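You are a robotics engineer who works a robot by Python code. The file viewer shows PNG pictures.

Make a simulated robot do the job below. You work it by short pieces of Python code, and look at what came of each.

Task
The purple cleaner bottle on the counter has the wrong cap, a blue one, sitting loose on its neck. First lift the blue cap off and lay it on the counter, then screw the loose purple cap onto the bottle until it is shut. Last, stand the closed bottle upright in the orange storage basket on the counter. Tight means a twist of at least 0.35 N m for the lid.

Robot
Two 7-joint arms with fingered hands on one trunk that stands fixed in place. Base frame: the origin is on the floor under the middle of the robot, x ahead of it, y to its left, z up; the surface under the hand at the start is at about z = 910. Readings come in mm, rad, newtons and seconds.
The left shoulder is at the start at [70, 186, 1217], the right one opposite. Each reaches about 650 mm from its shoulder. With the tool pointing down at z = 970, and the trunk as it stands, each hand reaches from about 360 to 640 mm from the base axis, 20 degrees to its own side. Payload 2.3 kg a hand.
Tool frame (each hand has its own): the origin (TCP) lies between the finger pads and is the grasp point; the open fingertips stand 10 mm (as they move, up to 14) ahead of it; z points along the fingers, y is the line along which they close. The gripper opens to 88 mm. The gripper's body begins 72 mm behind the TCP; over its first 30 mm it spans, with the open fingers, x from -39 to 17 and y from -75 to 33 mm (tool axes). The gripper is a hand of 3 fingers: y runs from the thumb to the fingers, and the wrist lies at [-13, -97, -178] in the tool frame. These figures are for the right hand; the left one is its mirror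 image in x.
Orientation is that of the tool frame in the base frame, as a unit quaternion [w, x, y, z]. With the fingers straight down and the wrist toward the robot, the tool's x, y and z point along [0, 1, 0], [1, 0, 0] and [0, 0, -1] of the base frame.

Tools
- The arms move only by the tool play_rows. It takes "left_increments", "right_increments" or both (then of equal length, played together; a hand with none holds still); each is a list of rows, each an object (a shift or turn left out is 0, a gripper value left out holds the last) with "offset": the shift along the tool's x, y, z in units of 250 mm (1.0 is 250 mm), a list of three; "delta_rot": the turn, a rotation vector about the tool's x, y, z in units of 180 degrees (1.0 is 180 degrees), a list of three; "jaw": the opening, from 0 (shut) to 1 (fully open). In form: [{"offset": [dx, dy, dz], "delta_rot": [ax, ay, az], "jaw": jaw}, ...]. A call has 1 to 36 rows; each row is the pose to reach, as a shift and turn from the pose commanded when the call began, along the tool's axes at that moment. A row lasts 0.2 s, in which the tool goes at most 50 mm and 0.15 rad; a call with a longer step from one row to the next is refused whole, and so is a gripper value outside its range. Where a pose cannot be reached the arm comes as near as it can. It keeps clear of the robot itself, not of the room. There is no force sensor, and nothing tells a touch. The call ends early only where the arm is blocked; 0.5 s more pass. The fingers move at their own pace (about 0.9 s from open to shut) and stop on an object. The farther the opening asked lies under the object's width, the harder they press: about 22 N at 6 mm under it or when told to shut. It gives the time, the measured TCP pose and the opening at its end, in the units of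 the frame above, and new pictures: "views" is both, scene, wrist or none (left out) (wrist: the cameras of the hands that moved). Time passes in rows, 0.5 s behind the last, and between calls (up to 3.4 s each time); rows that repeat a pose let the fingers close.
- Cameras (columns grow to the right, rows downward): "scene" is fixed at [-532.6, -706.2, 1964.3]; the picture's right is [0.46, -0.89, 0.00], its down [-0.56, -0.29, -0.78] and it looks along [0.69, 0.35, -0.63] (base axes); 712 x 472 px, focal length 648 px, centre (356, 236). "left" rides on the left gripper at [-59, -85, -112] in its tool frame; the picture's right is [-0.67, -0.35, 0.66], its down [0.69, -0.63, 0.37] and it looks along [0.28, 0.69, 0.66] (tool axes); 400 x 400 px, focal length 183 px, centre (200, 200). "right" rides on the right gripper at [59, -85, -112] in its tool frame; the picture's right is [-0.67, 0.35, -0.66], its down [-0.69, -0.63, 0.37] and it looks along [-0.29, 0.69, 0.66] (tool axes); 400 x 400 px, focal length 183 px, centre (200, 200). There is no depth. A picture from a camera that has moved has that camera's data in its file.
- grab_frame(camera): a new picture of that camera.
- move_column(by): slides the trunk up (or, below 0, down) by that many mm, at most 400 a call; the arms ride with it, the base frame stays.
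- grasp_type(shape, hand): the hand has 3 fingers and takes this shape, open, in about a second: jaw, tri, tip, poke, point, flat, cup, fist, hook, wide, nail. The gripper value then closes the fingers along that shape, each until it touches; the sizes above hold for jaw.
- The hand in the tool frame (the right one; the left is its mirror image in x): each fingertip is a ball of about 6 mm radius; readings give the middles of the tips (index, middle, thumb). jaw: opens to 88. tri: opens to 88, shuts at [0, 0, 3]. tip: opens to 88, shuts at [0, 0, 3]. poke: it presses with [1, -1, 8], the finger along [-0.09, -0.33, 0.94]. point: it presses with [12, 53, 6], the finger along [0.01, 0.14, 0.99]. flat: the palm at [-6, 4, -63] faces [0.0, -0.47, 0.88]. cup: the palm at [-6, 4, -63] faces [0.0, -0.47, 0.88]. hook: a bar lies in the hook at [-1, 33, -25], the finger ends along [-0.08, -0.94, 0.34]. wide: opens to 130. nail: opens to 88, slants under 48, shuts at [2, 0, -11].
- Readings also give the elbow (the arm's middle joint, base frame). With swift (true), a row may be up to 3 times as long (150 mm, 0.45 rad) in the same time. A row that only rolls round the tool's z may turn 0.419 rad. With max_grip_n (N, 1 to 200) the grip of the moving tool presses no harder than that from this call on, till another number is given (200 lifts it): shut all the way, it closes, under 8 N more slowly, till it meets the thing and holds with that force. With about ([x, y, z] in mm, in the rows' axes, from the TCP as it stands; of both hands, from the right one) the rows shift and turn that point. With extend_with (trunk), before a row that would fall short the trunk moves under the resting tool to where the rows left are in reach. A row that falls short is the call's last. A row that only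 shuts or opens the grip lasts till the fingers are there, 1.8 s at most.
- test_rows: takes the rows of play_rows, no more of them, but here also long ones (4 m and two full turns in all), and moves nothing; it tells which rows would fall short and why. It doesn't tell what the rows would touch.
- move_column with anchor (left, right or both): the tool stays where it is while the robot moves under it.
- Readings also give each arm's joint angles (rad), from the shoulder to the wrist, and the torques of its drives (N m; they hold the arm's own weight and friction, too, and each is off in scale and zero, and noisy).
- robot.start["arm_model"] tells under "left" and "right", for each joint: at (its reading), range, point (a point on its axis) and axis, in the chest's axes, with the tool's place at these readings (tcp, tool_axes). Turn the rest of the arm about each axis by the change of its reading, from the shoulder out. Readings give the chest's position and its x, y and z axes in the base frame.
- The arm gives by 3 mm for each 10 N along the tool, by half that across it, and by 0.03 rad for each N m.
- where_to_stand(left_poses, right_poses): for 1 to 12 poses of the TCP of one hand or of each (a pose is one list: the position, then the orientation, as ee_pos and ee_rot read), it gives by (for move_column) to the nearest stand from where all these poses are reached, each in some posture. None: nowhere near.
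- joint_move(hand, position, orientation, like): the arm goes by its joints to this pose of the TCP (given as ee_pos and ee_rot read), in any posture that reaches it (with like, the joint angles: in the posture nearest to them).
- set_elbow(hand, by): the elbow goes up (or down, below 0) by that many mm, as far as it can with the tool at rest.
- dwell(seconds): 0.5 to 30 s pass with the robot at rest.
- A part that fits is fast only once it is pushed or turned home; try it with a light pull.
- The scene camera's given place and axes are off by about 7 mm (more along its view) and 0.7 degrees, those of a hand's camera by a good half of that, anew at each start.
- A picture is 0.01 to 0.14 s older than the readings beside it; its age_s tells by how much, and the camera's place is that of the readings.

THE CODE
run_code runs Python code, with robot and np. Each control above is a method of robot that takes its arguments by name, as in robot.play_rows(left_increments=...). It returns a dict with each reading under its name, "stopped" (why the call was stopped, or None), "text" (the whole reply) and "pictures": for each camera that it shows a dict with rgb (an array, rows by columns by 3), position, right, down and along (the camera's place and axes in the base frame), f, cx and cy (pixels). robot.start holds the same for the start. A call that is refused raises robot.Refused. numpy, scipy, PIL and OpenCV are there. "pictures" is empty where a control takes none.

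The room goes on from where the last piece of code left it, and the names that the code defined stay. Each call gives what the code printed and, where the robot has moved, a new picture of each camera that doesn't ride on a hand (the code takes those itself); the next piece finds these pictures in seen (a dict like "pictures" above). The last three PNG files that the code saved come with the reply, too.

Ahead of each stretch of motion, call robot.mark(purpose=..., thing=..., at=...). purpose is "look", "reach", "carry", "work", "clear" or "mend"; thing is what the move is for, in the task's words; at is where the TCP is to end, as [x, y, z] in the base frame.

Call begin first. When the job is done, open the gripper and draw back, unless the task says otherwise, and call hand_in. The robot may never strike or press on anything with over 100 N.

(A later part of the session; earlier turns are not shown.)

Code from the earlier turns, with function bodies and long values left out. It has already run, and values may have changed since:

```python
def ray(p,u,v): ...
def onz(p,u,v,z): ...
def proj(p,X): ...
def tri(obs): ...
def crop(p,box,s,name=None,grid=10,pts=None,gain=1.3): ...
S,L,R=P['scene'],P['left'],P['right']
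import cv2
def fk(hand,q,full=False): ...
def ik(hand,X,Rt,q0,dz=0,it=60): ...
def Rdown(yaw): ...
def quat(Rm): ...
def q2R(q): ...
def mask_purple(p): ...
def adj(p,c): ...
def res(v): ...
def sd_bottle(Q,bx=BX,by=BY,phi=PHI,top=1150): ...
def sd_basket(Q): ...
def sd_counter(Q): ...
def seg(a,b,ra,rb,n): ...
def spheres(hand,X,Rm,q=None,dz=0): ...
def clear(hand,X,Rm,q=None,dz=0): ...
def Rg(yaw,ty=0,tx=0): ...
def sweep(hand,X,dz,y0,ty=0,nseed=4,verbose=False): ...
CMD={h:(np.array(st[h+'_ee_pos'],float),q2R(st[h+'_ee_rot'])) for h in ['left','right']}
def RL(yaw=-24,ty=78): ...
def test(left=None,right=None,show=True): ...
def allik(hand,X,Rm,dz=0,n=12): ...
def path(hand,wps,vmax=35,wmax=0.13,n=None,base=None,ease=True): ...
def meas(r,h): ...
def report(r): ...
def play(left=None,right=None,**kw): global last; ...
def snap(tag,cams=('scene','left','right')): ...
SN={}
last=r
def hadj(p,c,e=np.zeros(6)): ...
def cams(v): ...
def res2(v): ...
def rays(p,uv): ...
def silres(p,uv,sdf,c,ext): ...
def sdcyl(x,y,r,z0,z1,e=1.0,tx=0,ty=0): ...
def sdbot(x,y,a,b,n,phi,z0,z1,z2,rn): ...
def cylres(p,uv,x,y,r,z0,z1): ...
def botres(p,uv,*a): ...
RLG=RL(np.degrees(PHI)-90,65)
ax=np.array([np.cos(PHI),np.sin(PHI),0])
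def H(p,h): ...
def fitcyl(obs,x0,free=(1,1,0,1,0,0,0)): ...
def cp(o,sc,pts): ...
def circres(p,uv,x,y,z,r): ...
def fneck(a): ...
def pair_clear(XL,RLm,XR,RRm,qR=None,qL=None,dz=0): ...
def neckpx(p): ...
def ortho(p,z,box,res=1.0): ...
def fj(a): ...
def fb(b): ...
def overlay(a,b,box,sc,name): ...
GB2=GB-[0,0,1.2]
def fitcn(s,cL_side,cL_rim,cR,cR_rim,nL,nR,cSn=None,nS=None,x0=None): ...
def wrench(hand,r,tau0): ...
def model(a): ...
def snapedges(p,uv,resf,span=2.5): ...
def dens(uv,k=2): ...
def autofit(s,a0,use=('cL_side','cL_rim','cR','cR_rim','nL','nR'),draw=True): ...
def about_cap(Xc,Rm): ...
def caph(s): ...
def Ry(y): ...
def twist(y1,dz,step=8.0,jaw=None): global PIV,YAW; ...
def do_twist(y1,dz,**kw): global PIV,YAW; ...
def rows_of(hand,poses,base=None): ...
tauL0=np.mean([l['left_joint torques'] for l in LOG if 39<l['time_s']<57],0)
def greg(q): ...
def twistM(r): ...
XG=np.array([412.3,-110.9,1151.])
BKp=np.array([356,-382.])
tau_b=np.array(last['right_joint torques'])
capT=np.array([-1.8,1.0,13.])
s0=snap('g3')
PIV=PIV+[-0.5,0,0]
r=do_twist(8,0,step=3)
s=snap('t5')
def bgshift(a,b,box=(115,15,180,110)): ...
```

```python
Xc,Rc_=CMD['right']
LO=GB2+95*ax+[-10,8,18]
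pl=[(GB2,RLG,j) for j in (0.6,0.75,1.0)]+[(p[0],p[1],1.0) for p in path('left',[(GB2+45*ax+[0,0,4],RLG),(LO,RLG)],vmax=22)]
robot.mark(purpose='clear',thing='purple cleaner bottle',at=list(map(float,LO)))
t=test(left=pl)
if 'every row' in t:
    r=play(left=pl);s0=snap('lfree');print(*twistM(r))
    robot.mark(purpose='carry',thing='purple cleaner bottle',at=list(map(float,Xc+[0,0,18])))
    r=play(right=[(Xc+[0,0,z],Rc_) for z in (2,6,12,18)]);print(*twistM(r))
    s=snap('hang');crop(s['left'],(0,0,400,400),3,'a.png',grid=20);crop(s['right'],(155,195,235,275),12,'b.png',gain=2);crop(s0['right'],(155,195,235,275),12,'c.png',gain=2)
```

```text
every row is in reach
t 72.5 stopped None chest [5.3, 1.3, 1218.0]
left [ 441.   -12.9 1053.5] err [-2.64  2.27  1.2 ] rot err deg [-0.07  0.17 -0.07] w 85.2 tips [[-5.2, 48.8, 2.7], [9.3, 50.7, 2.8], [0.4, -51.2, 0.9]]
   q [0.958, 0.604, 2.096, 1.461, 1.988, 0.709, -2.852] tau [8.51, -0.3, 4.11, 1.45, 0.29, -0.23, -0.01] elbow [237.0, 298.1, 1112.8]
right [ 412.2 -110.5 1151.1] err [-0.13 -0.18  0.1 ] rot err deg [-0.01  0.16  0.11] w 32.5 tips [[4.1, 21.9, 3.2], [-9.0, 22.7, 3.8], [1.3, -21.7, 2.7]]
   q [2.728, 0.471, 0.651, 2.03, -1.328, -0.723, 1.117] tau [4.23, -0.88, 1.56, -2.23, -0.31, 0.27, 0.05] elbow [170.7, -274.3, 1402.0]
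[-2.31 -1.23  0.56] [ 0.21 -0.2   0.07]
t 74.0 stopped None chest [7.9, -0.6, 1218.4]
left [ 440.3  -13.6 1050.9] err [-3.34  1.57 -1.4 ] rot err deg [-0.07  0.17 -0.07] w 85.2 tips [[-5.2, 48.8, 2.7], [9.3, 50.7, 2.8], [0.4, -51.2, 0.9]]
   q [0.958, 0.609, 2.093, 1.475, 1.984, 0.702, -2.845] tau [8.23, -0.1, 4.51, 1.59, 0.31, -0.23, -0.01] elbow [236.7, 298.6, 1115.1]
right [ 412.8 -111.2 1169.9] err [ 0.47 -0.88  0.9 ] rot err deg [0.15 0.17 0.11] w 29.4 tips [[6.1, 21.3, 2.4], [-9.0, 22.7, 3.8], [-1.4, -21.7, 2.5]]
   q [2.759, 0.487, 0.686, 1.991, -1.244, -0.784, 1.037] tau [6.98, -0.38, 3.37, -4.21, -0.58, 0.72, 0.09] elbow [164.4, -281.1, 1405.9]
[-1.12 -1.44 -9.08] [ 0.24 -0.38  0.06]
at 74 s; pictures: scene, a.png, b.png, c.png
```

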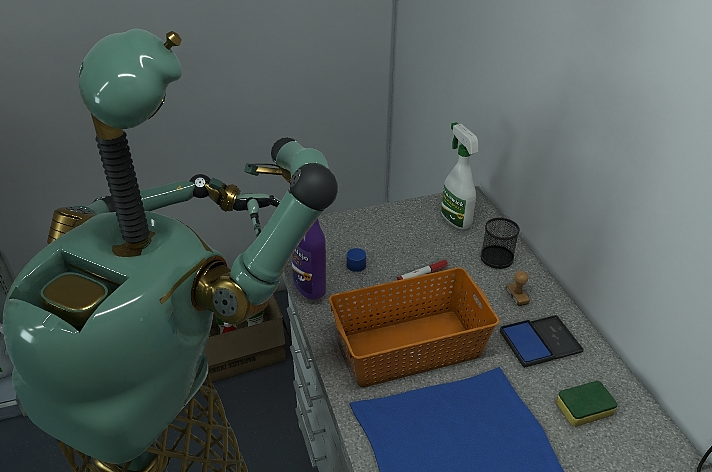

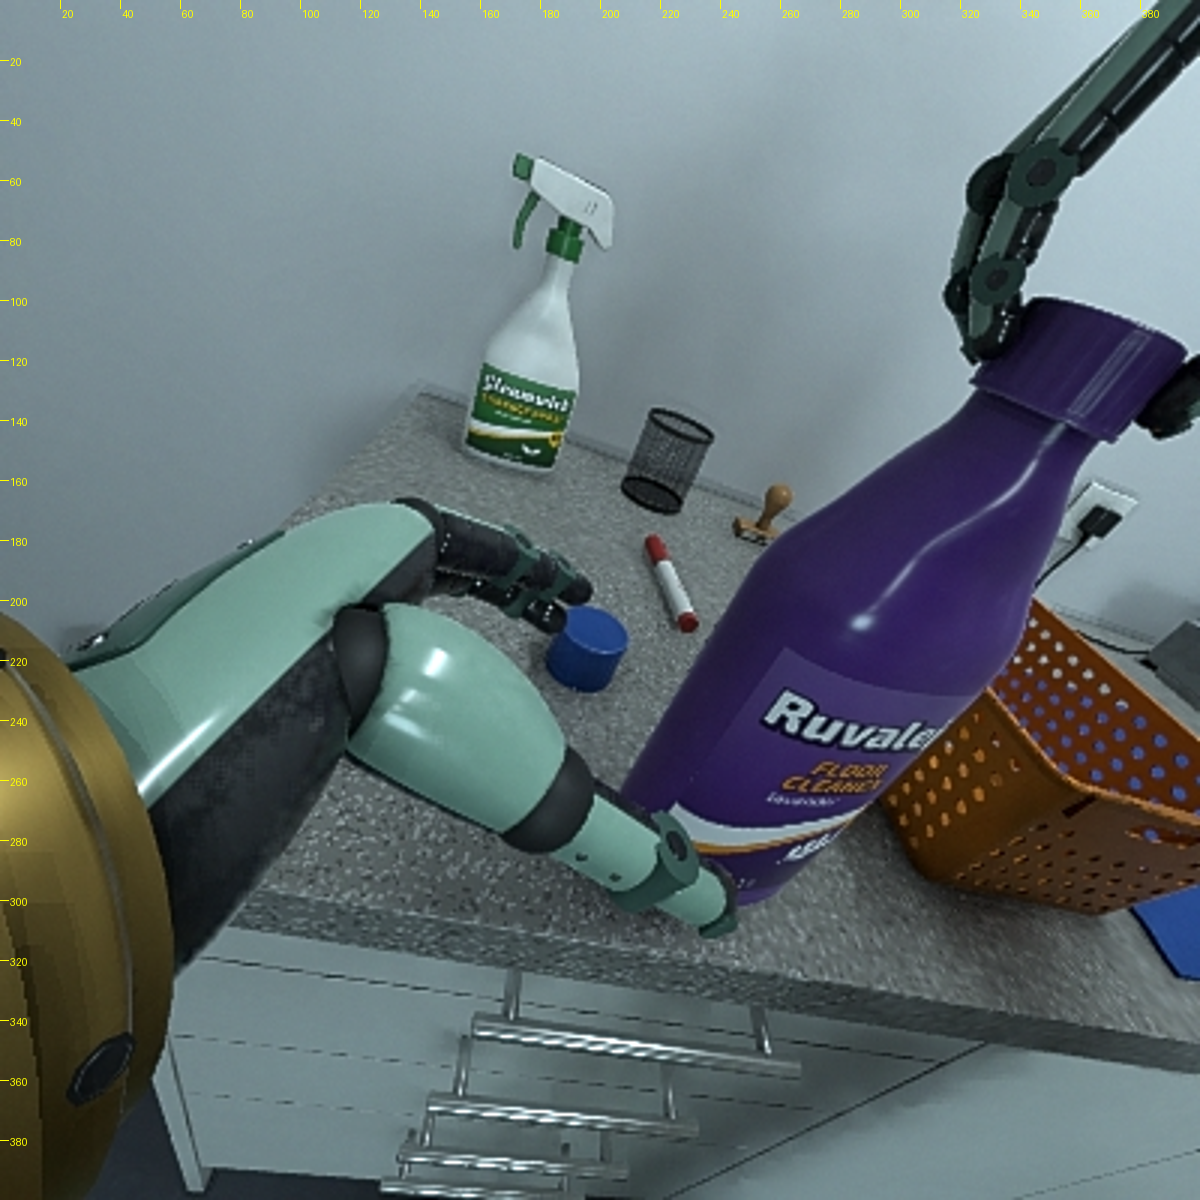

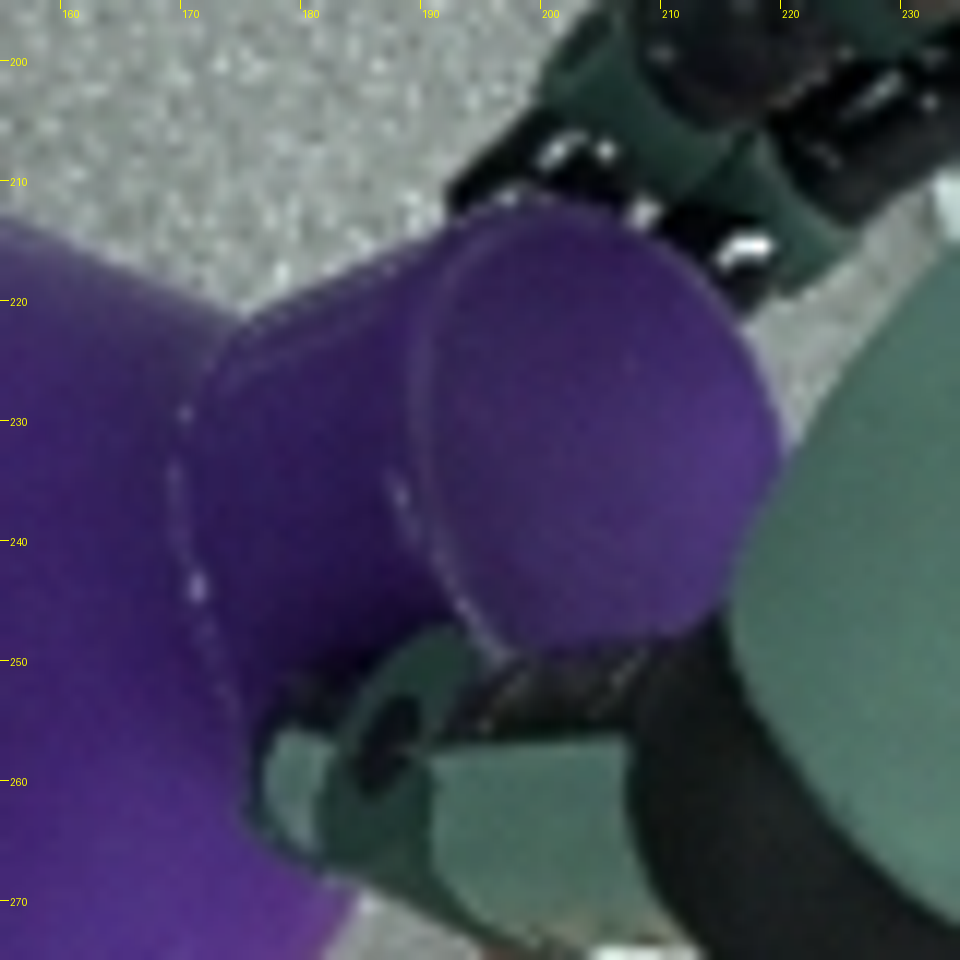

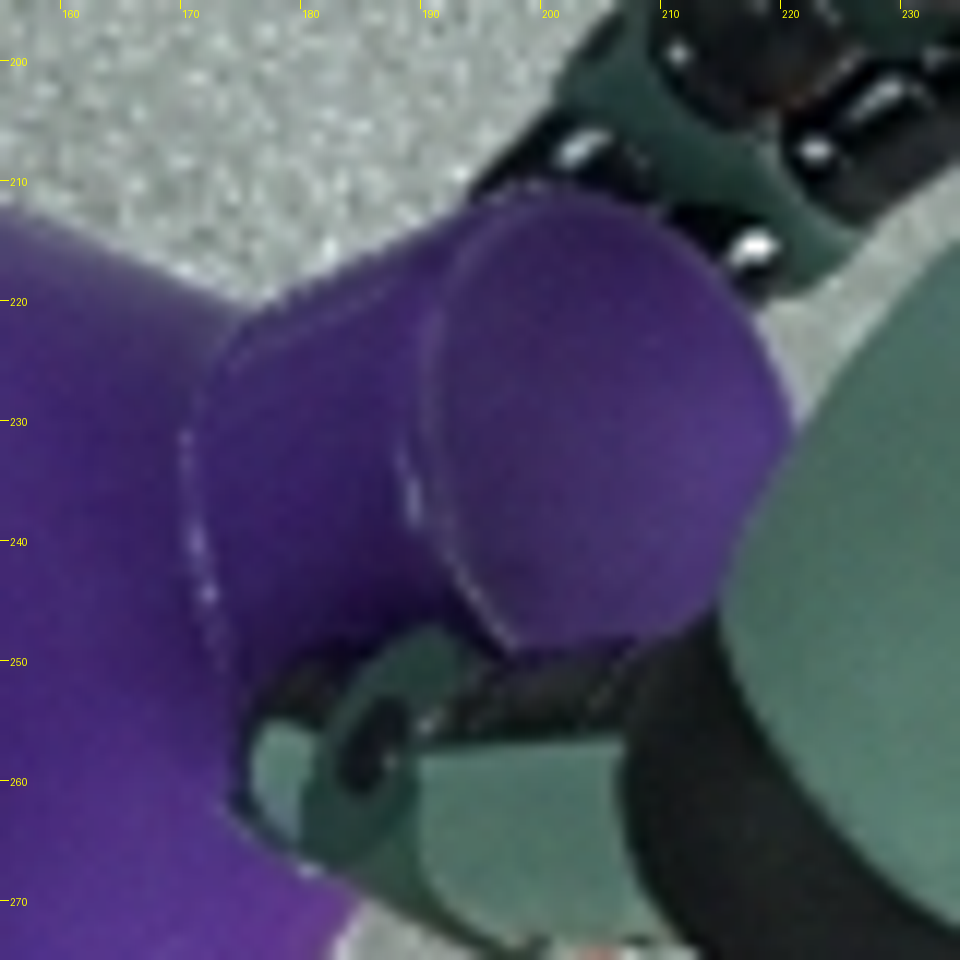

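```python
YE=-62
pr=path('right',[((409,-128,1235),Rg(3)),((396,-185,1287),Rg(-14)),((376,-290,1293),Rg(-42)),((358,-372,1280),Rg(YE+2)),((*BKp,1235),Rg(YE)),((*BKp,1190),Rg(YE))],vmax=21,wmax=0.11)
print(len(pr))
chk=[]
for X,Rm,j in pr:
    zb=X[2]-242;d=(X[0]+X[1]-96)/1.414
    chk.append((round(d),round(zb-1027)))
print(chk)
t=test(right=pr);test(right=pr[3::4]+[pr[-1],((*BKp,1152),Rg(YE)),((*BKp,1230),Rg(YE))])
if 'every row' in t and all(abs(d)>62 or z>12 for d,z in chk):
    robot.mark(purpose='carry',thing='purple cleaner bottle',at=[356,-382,1154])
    r=play(right=pr);print(*twistM(r))
    s=snap('inb');crop(s['right'],(0,0,400,400),3,'a.png',grid=20);crop(s['scene'],(300,160,520,400),5,'b.png',gain=1.5);crop(s['right'],(155,195,235,275),12,'c.png',gain=2)
```

```text
23
[(145, -92), (143, -76), (139, -56), (133, -38), (125, -22), (113, -5), (98, 10), (83, 18), (68, 20), (52, 21), (35, 23), (17, 24), (0, 24), (-18, 24), (-38, 22), (-57, 19), (-73, 14), (-80, 7), (-85, -14), (-86, -36), (-86, -57), (-86, -72), (-86, -79)]
every row is in reach
every row is in reach
t 79.4 stopped None chest [8.2, -3.4, 1217.6]
left [ 440.8  -15.8 1052.6] err [-2.84 -0.63  0.3 ] rot err deg [-0.07  0.17 -0.07] w 85.2 tips [[-5.2, 48.8, 2.7], [9.3, 50.7, 2.8], [0.4, -51.2, 0.9]]
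   q [0.956, 0.613, 2.098, 1.471, 1.991, 0.709, -2.852] tau [8.1, -0.16, 4.32, 1.69, 0.29, -0.29, 0.0] elbow [240.5, 299.6, 1111.0]
right [ 355.5 -384.3 1190.2] err [-0.5 -2.3  0.2] rot err deg [0.11 0.03 0.13] w 27.6 tips [[6.3, 22.3, 2.6], [-9.0, 22.7, 3.8], [-0.4, -20.9, 3.3]]
   q [2.901, 1.19, 0.684, 1.909, -1.738, -1.815, 1.489] tau [6.1, -5.58, 4.59, -1.4, -1.19, 0.19, 0.12] elbow [112.8, -391.8, 1310.3]
[ 1.84  0.41 -9.08] [-0.13  0.28 -0.15]
at 79 s; pictures: scene, a.png, b.png, c.png
```

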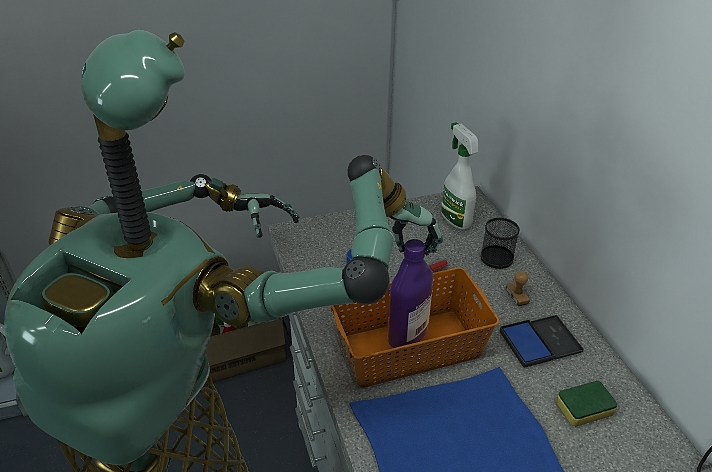

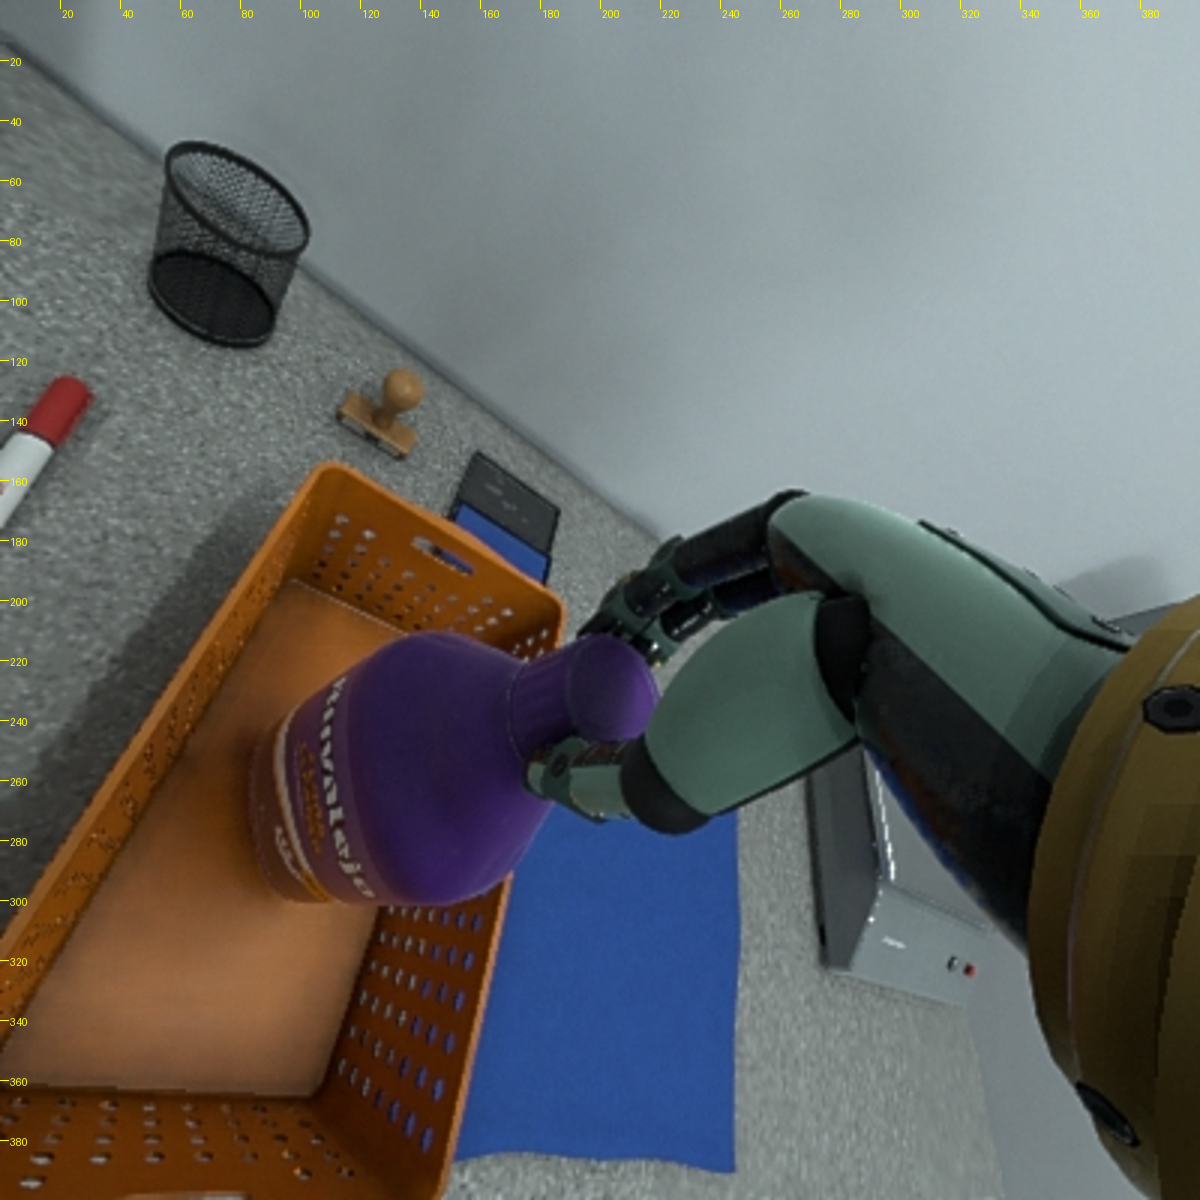

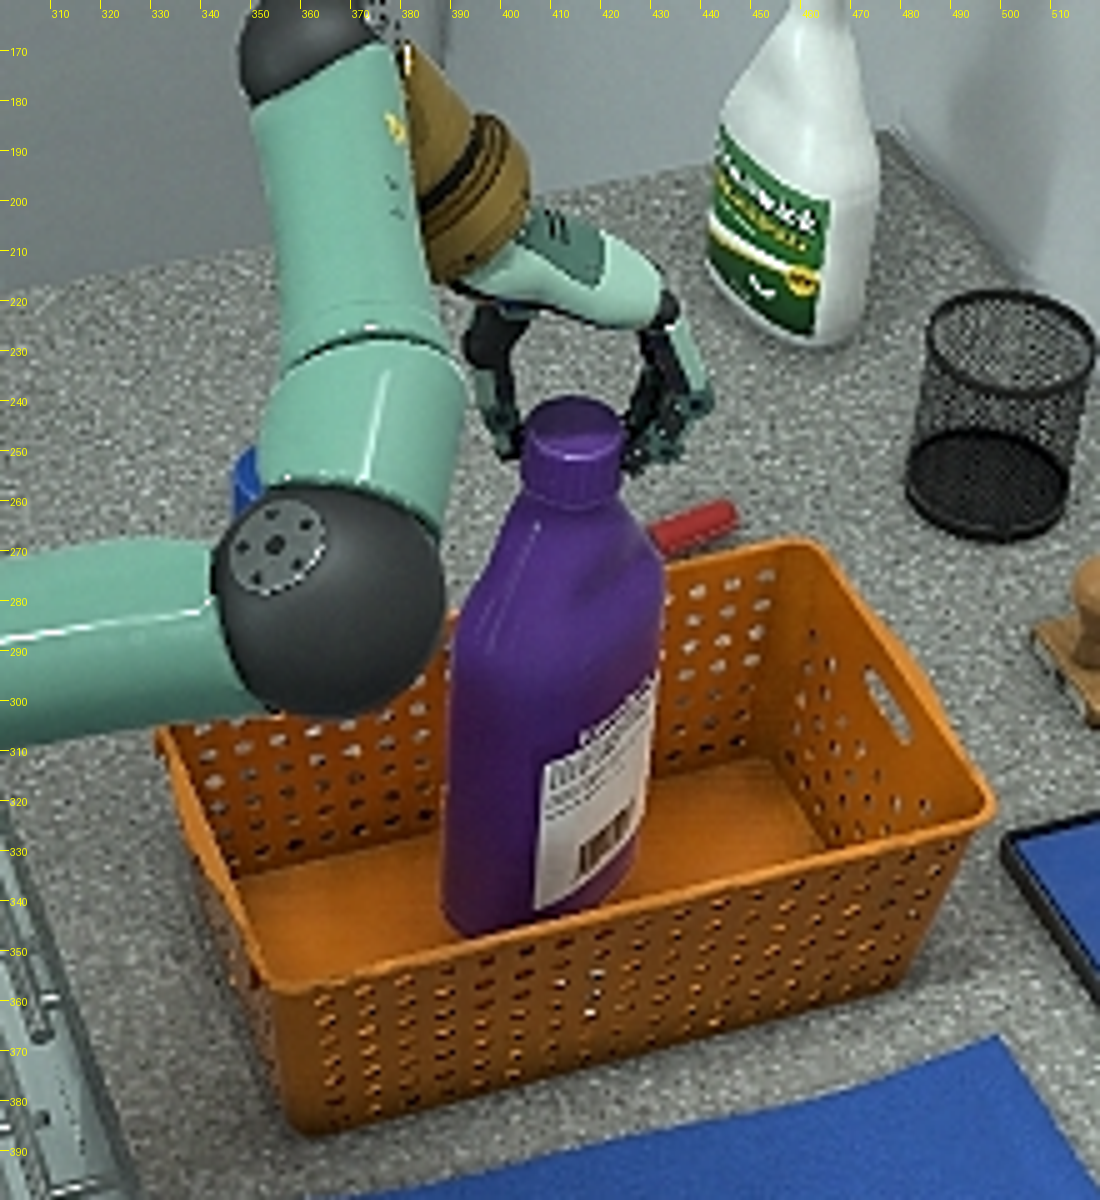

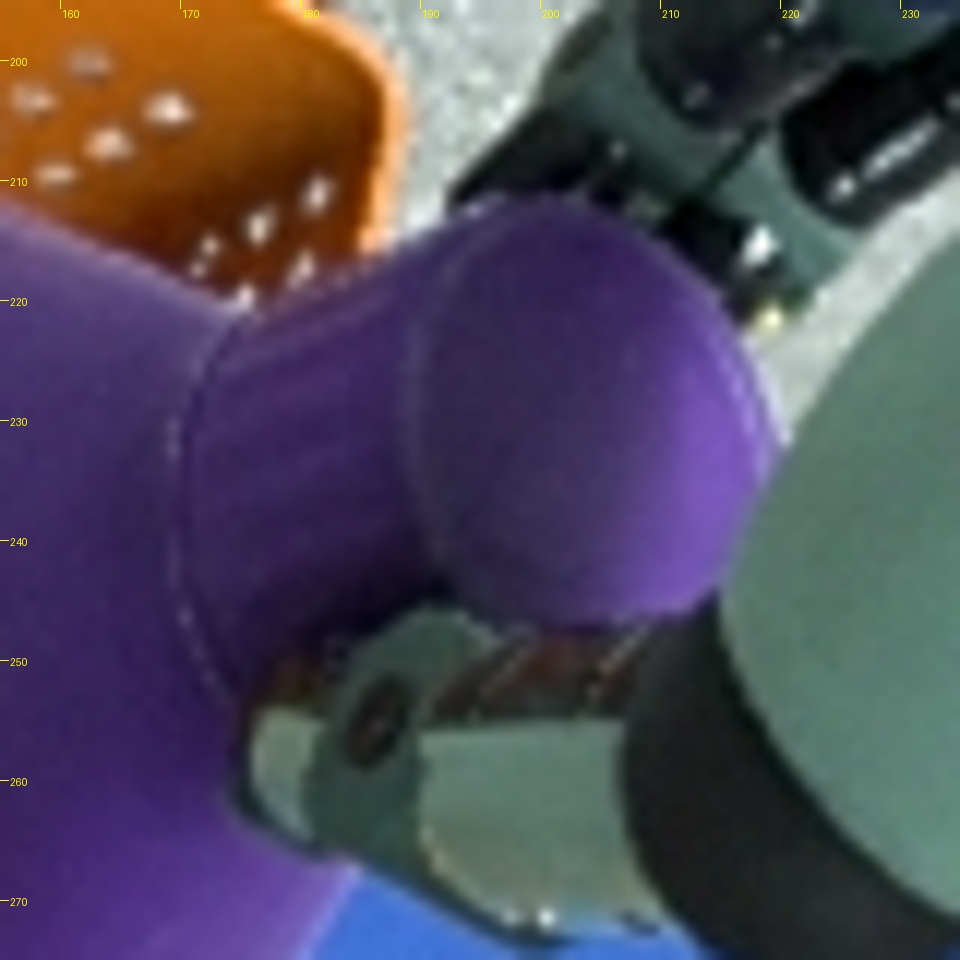

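```python
RE=Rg(YE)
robot.mark(purpose='carry',thing='purple cleaner bottle',at=[356,-382,1152])
for zs in [(1184,1174,1165,1159,1155.5,1153),(1151,),(1149,),(1147,)]:
    r=play(right=[((*BKp,z),RE) for z in zs]);F,M=twistM(r);print(zs[-1],F,M)
    if F[2]>-2.5: break
s=snap('set');crop(s['right'],(0,0,400,400),3,'a.png',grid=20);crop(s['scene'],(300,160,520,400),5,'b.png',gain=1.5)
```

```text
t 81.0 stopped None chest [6.6, -1.6, 1217.3]
left [ 442.5  -15.2 1053.2] err [-1.14 -0.03  0.9 ] rot err deg [-0.07  0.17 -0.07] w 85.2 tips [[-5.2, 48.8, 2.7], [9.3, 50.7, 2.8], [0.4, -51.2, 0.9]]
   q [0.956, 0.611, 2.098, 1.471, 1.991, 0.709, -2.85] tau [8.62, -0.21, 3.68, 1.36, 0.21, -0.3, 0.03] elbow [240.5, 299.6, 1111.0]
right [ 356.2 -382.8 1155.5] err [ 0.2 -0.8  2.5] rot err deg [0.   0.   0.13] w 27.6 tips [[6.3, 22.3, 2.6], [-9.0, 22.7, 3.8], [-0.4, -20.9, 3.3]]
   q [2.813, 1.285, 0.696, 2.007, -1.834, -1.798, 1.555] tau [4.0, -4.32, 3.23, -1.15, -0.76, 0.12, 0.03] elbow [110.6, -401.3, 1286.5]
1153 [-0.01  2.05 -2.9 ] [-0.27  0.04 -0.17]
t 81.5 stopped None chest [5.5, -1.5, 1215.4]
left [ 442.3  -15.4 1053.2] err [-1.34 -0.23  0.9 ] rot err deg [-0.07  0.17 -0.07] w 85.2 tips [[-5.2, 48.8, 2.7], [9.3, 50.7, 2.8], [0.4, -51.2, 0.9]]
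   q [0.958, 0.607, 2.096, 1.466, 1.99, 0.709, -2.85] tau [8.55, -0.21, 4.09, 1.47, 0.25, -0.24, -0.01] elbow [240.9, 301.3, 1111.6]
right [ 356.2 -382.8 1155. ] err [ 0.2 -0.8  4. ] rot err deg [0.   0.   0.13] w 27.6 tips [[6.3, 22.3, 2.6], [-9.0, 22.7, 3.8], [-0.4, -20.9, 3.3]]
   q [2.81, 1.285, 0.695, 2.004, -1.836, -1.792, 1.555] tau [3.0, -4.6, 2.39, -0.89, -0.35, 0.09, 0.01] elbow [110.6, -401.3, 1286.5]
1151 [-1.89 -0.17 -0.47] [-0.01 -0.39  0.11]
at 81 s; pictures: scene, a.png, b.png
```

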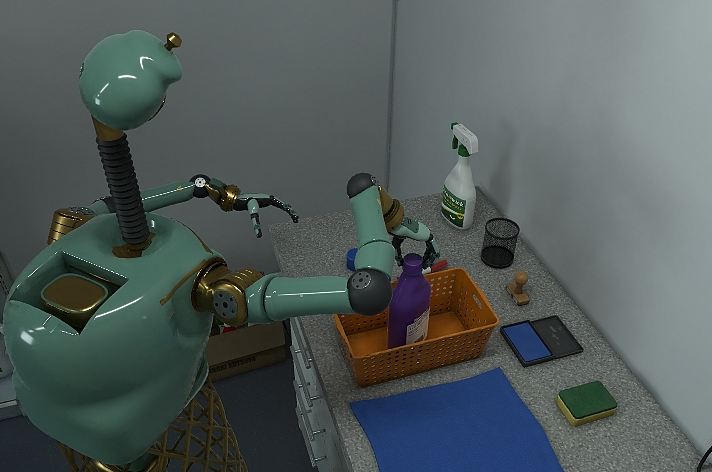

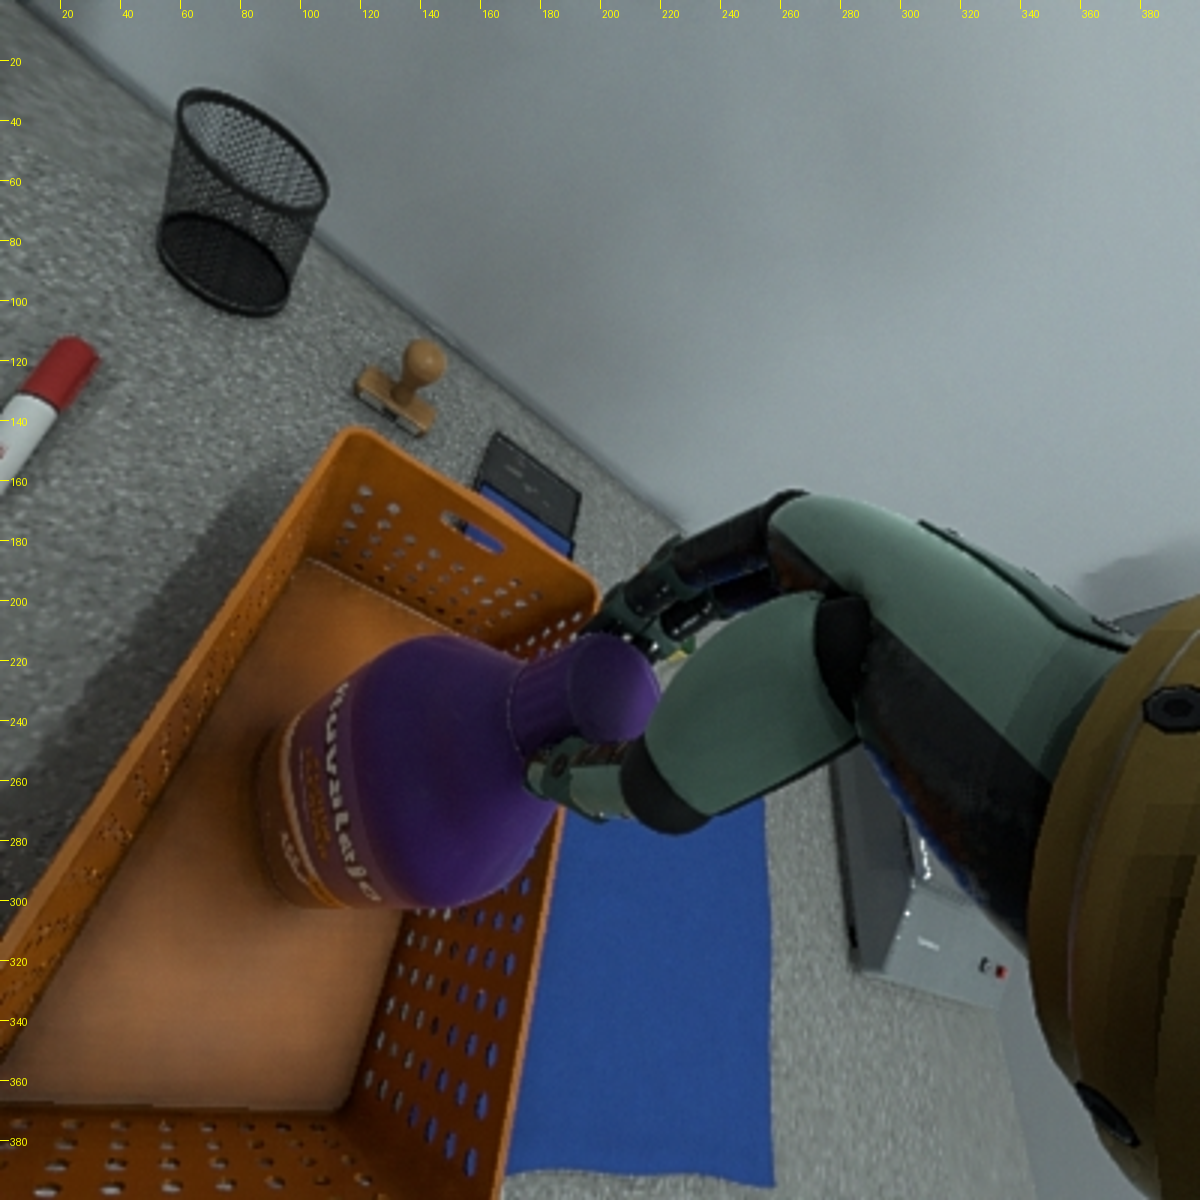

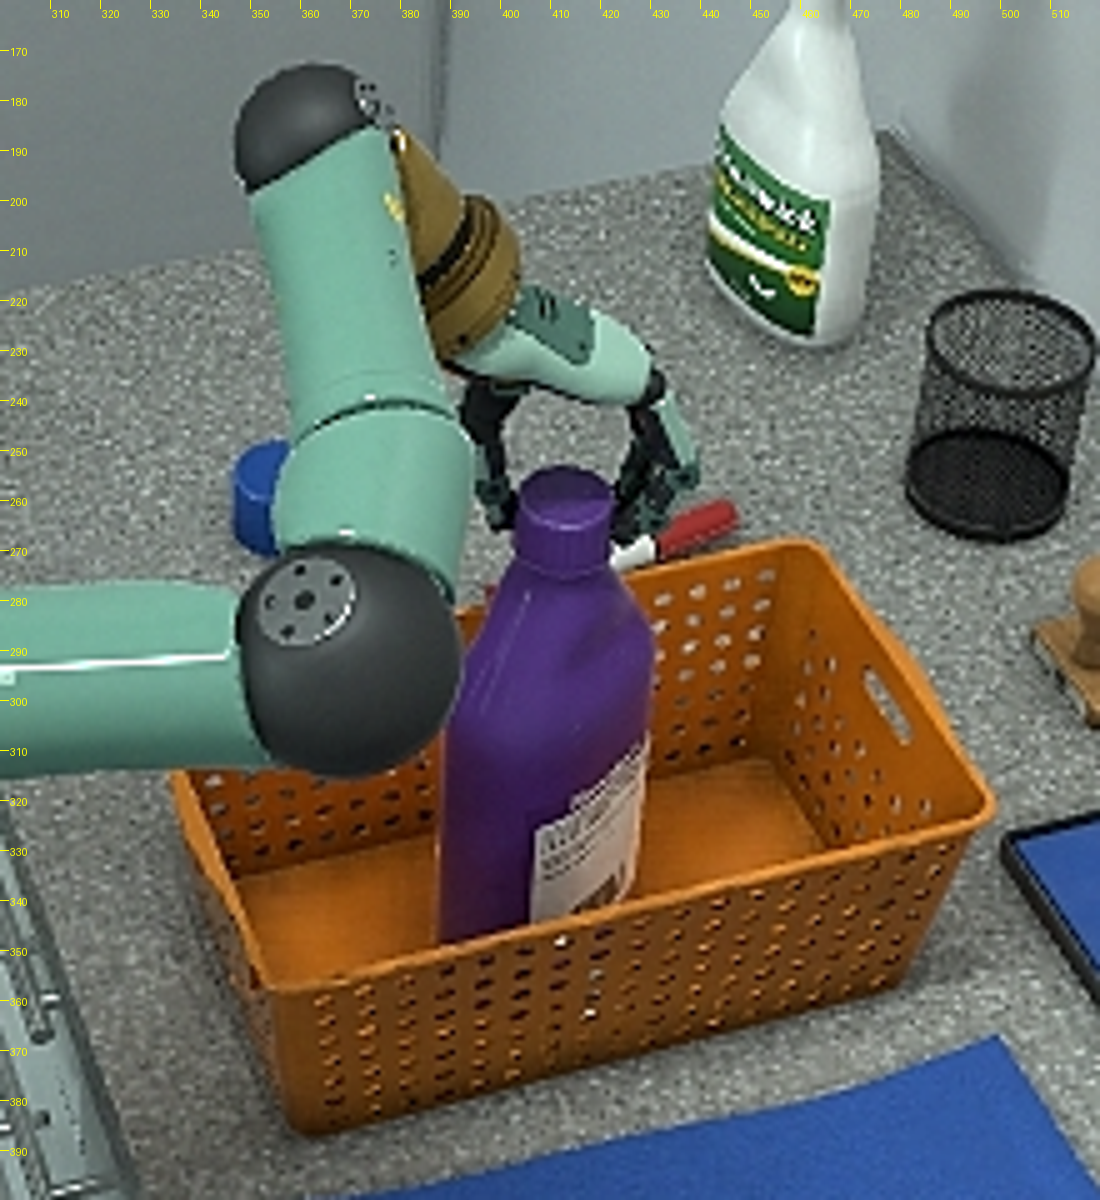

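```python
Xc=CMD['right'][0]
UP=np.array([356,-375,1265.])
pr=[(Xc,RE,j) for j in (0.42,0.6,0.85)]+[(p[0],p[1],1.0) for p in path('right',[(Xc+[0,0,50],RE),(UP,Rg(-48))],vmax=25)]
t=test(right=pr)
if 'every row' in t:
    robot.mark(purpose='clear',thing='purple cleaner bottle',at=list(map(float,UP)))
    r=play(right=pr)
    s=snap('end');crop(s['right'],(0,0,400,400),3,'a.png',grid=20);crop(s['scene'],(300,160,520,400),5,'b.png',gain=1.5);overlay(S['rgb'],s['scene']['rgb'],(250,100,712,472),3,'c.png')
```

```text
every row is in reach
t 85.7 stopped None chest [5.2, -1.1, 1215.5]
left [ 442.6  -15.6 1053.2] err [-1.04 -0.43  0.9 ] rot err deg [-0.07  0.17 -0.07] w 85.2 tips [[-5.2, 48.8, 2.7], [9.3, 50.7, 2.8], [0.4, -51.2, 0.9]]
   q [0.96, 0.604, 2.096, 1.461, 1.988, 0.709, -2.85] tau [8.04, -0.18, 4.11, 1.82, 0.25, -0.28, -0.01] elbow [238.3, 300.3, 1113.0]
right [ 356.6 -375.3 1265.7] err [ 0.6 -0.3  0.7] rot err deg [0.07 0.15 0.09] w 87.9 tips [[6.5, 48.6, 2.2], [-10.0, 50.5, 2.7], [0.5, -49.2, 0.6]]
   q [2.925, 1.093, 0.866, 1.662, -1.627, -1.84, 1.094] tau [3.51, -3.54, 2.31, -0.71, -0.21, 0.15, 0.09] elbow [111.1, -382.0, 1333.8]
at 86 s; pictures: scene, a.png, b.png, c.png
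```

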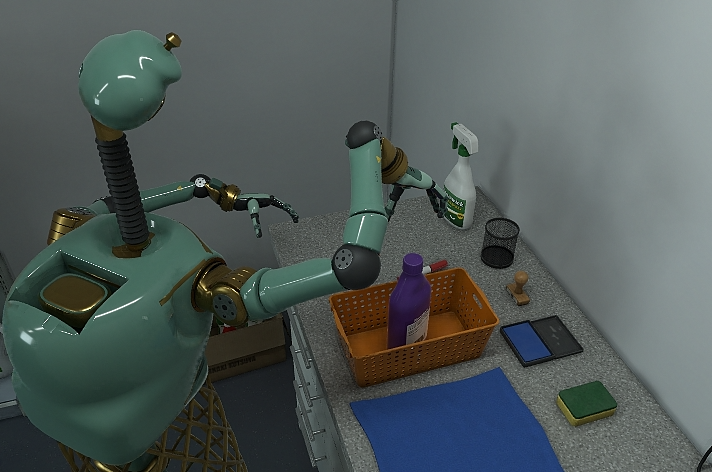

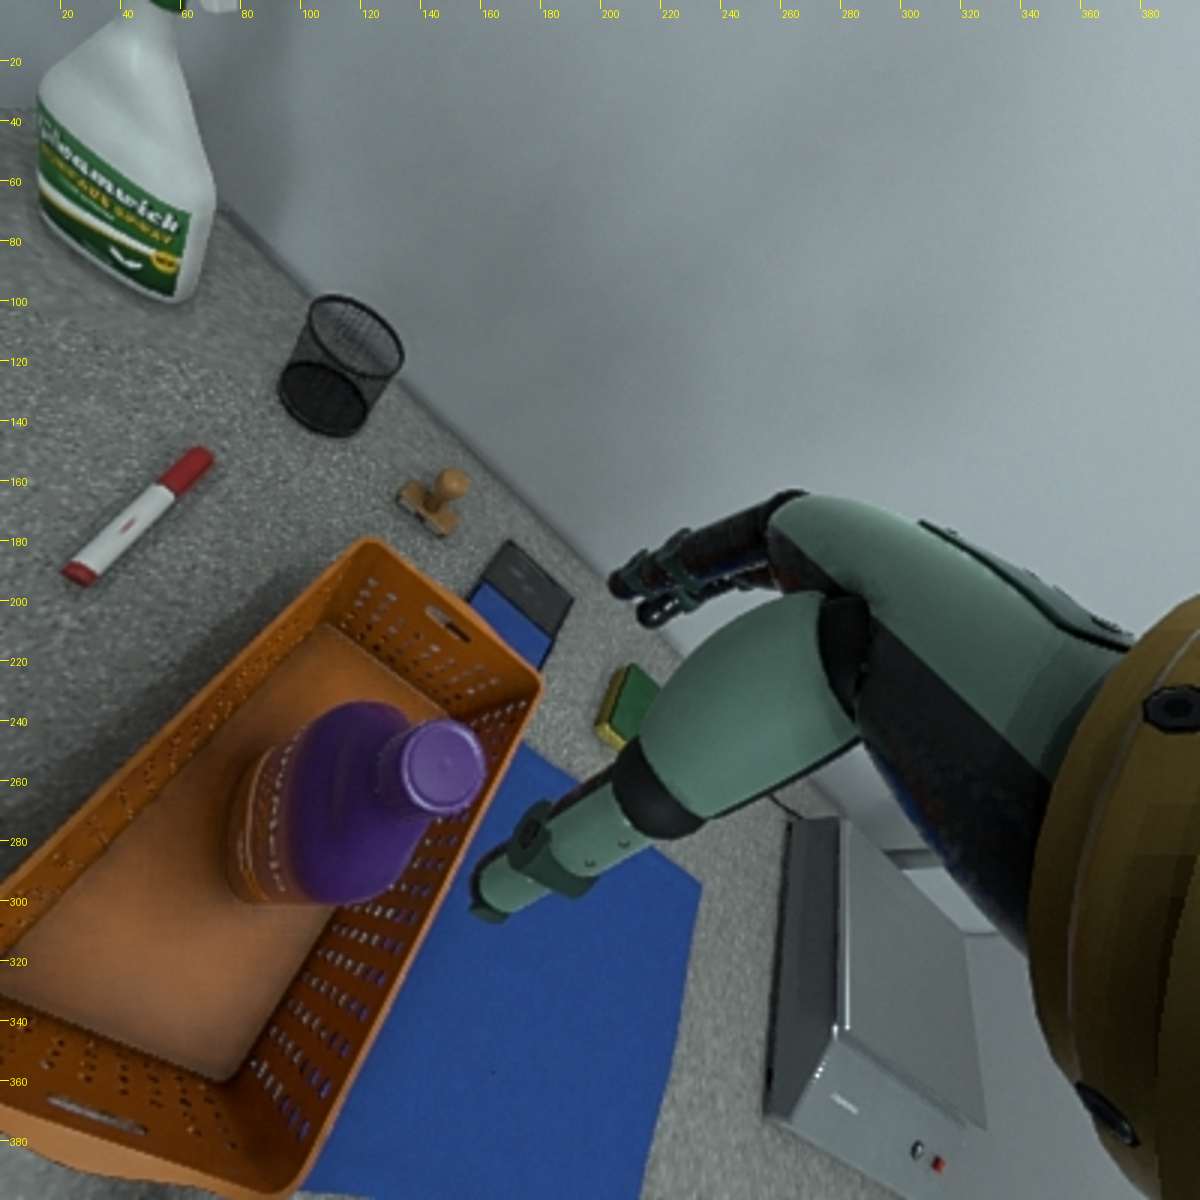

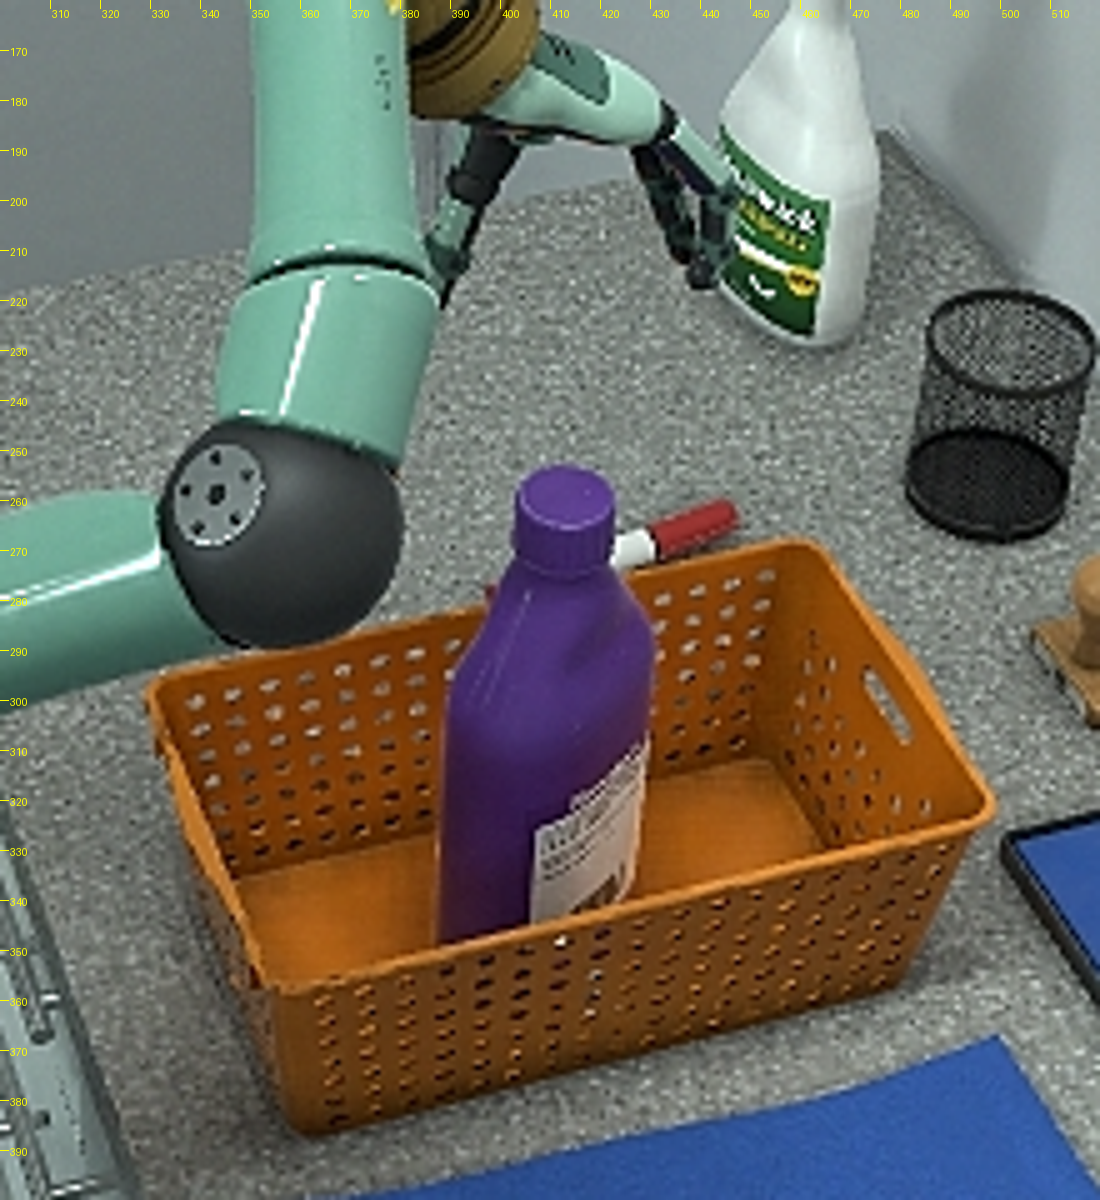

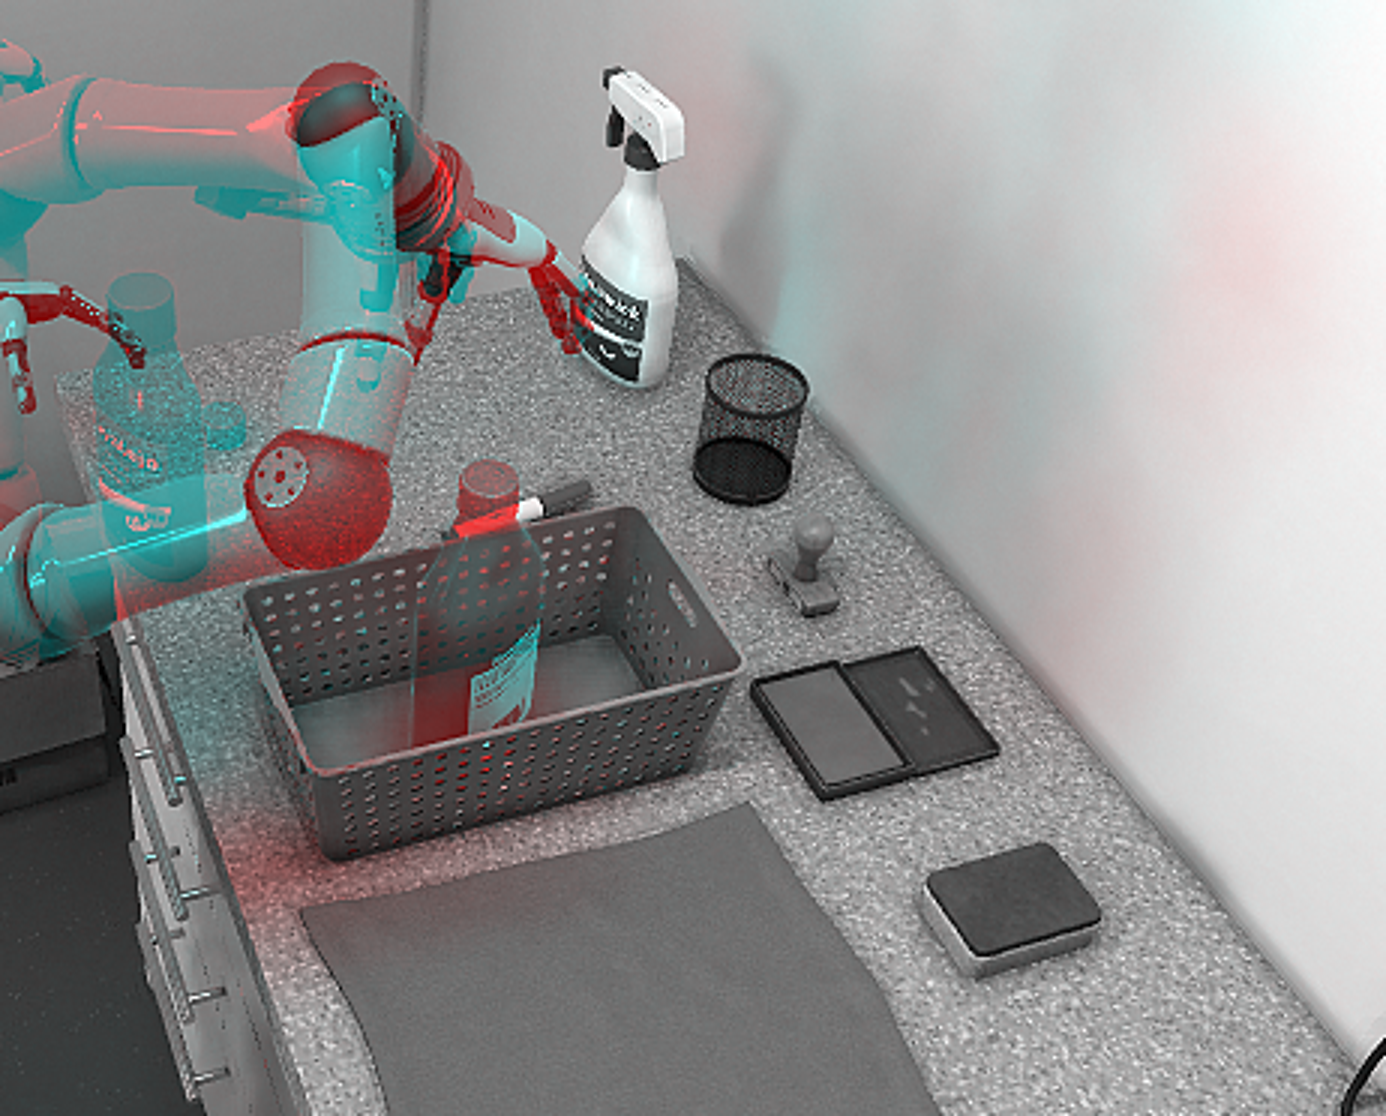

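Request:
hand_in()

```text
Handed in.
```

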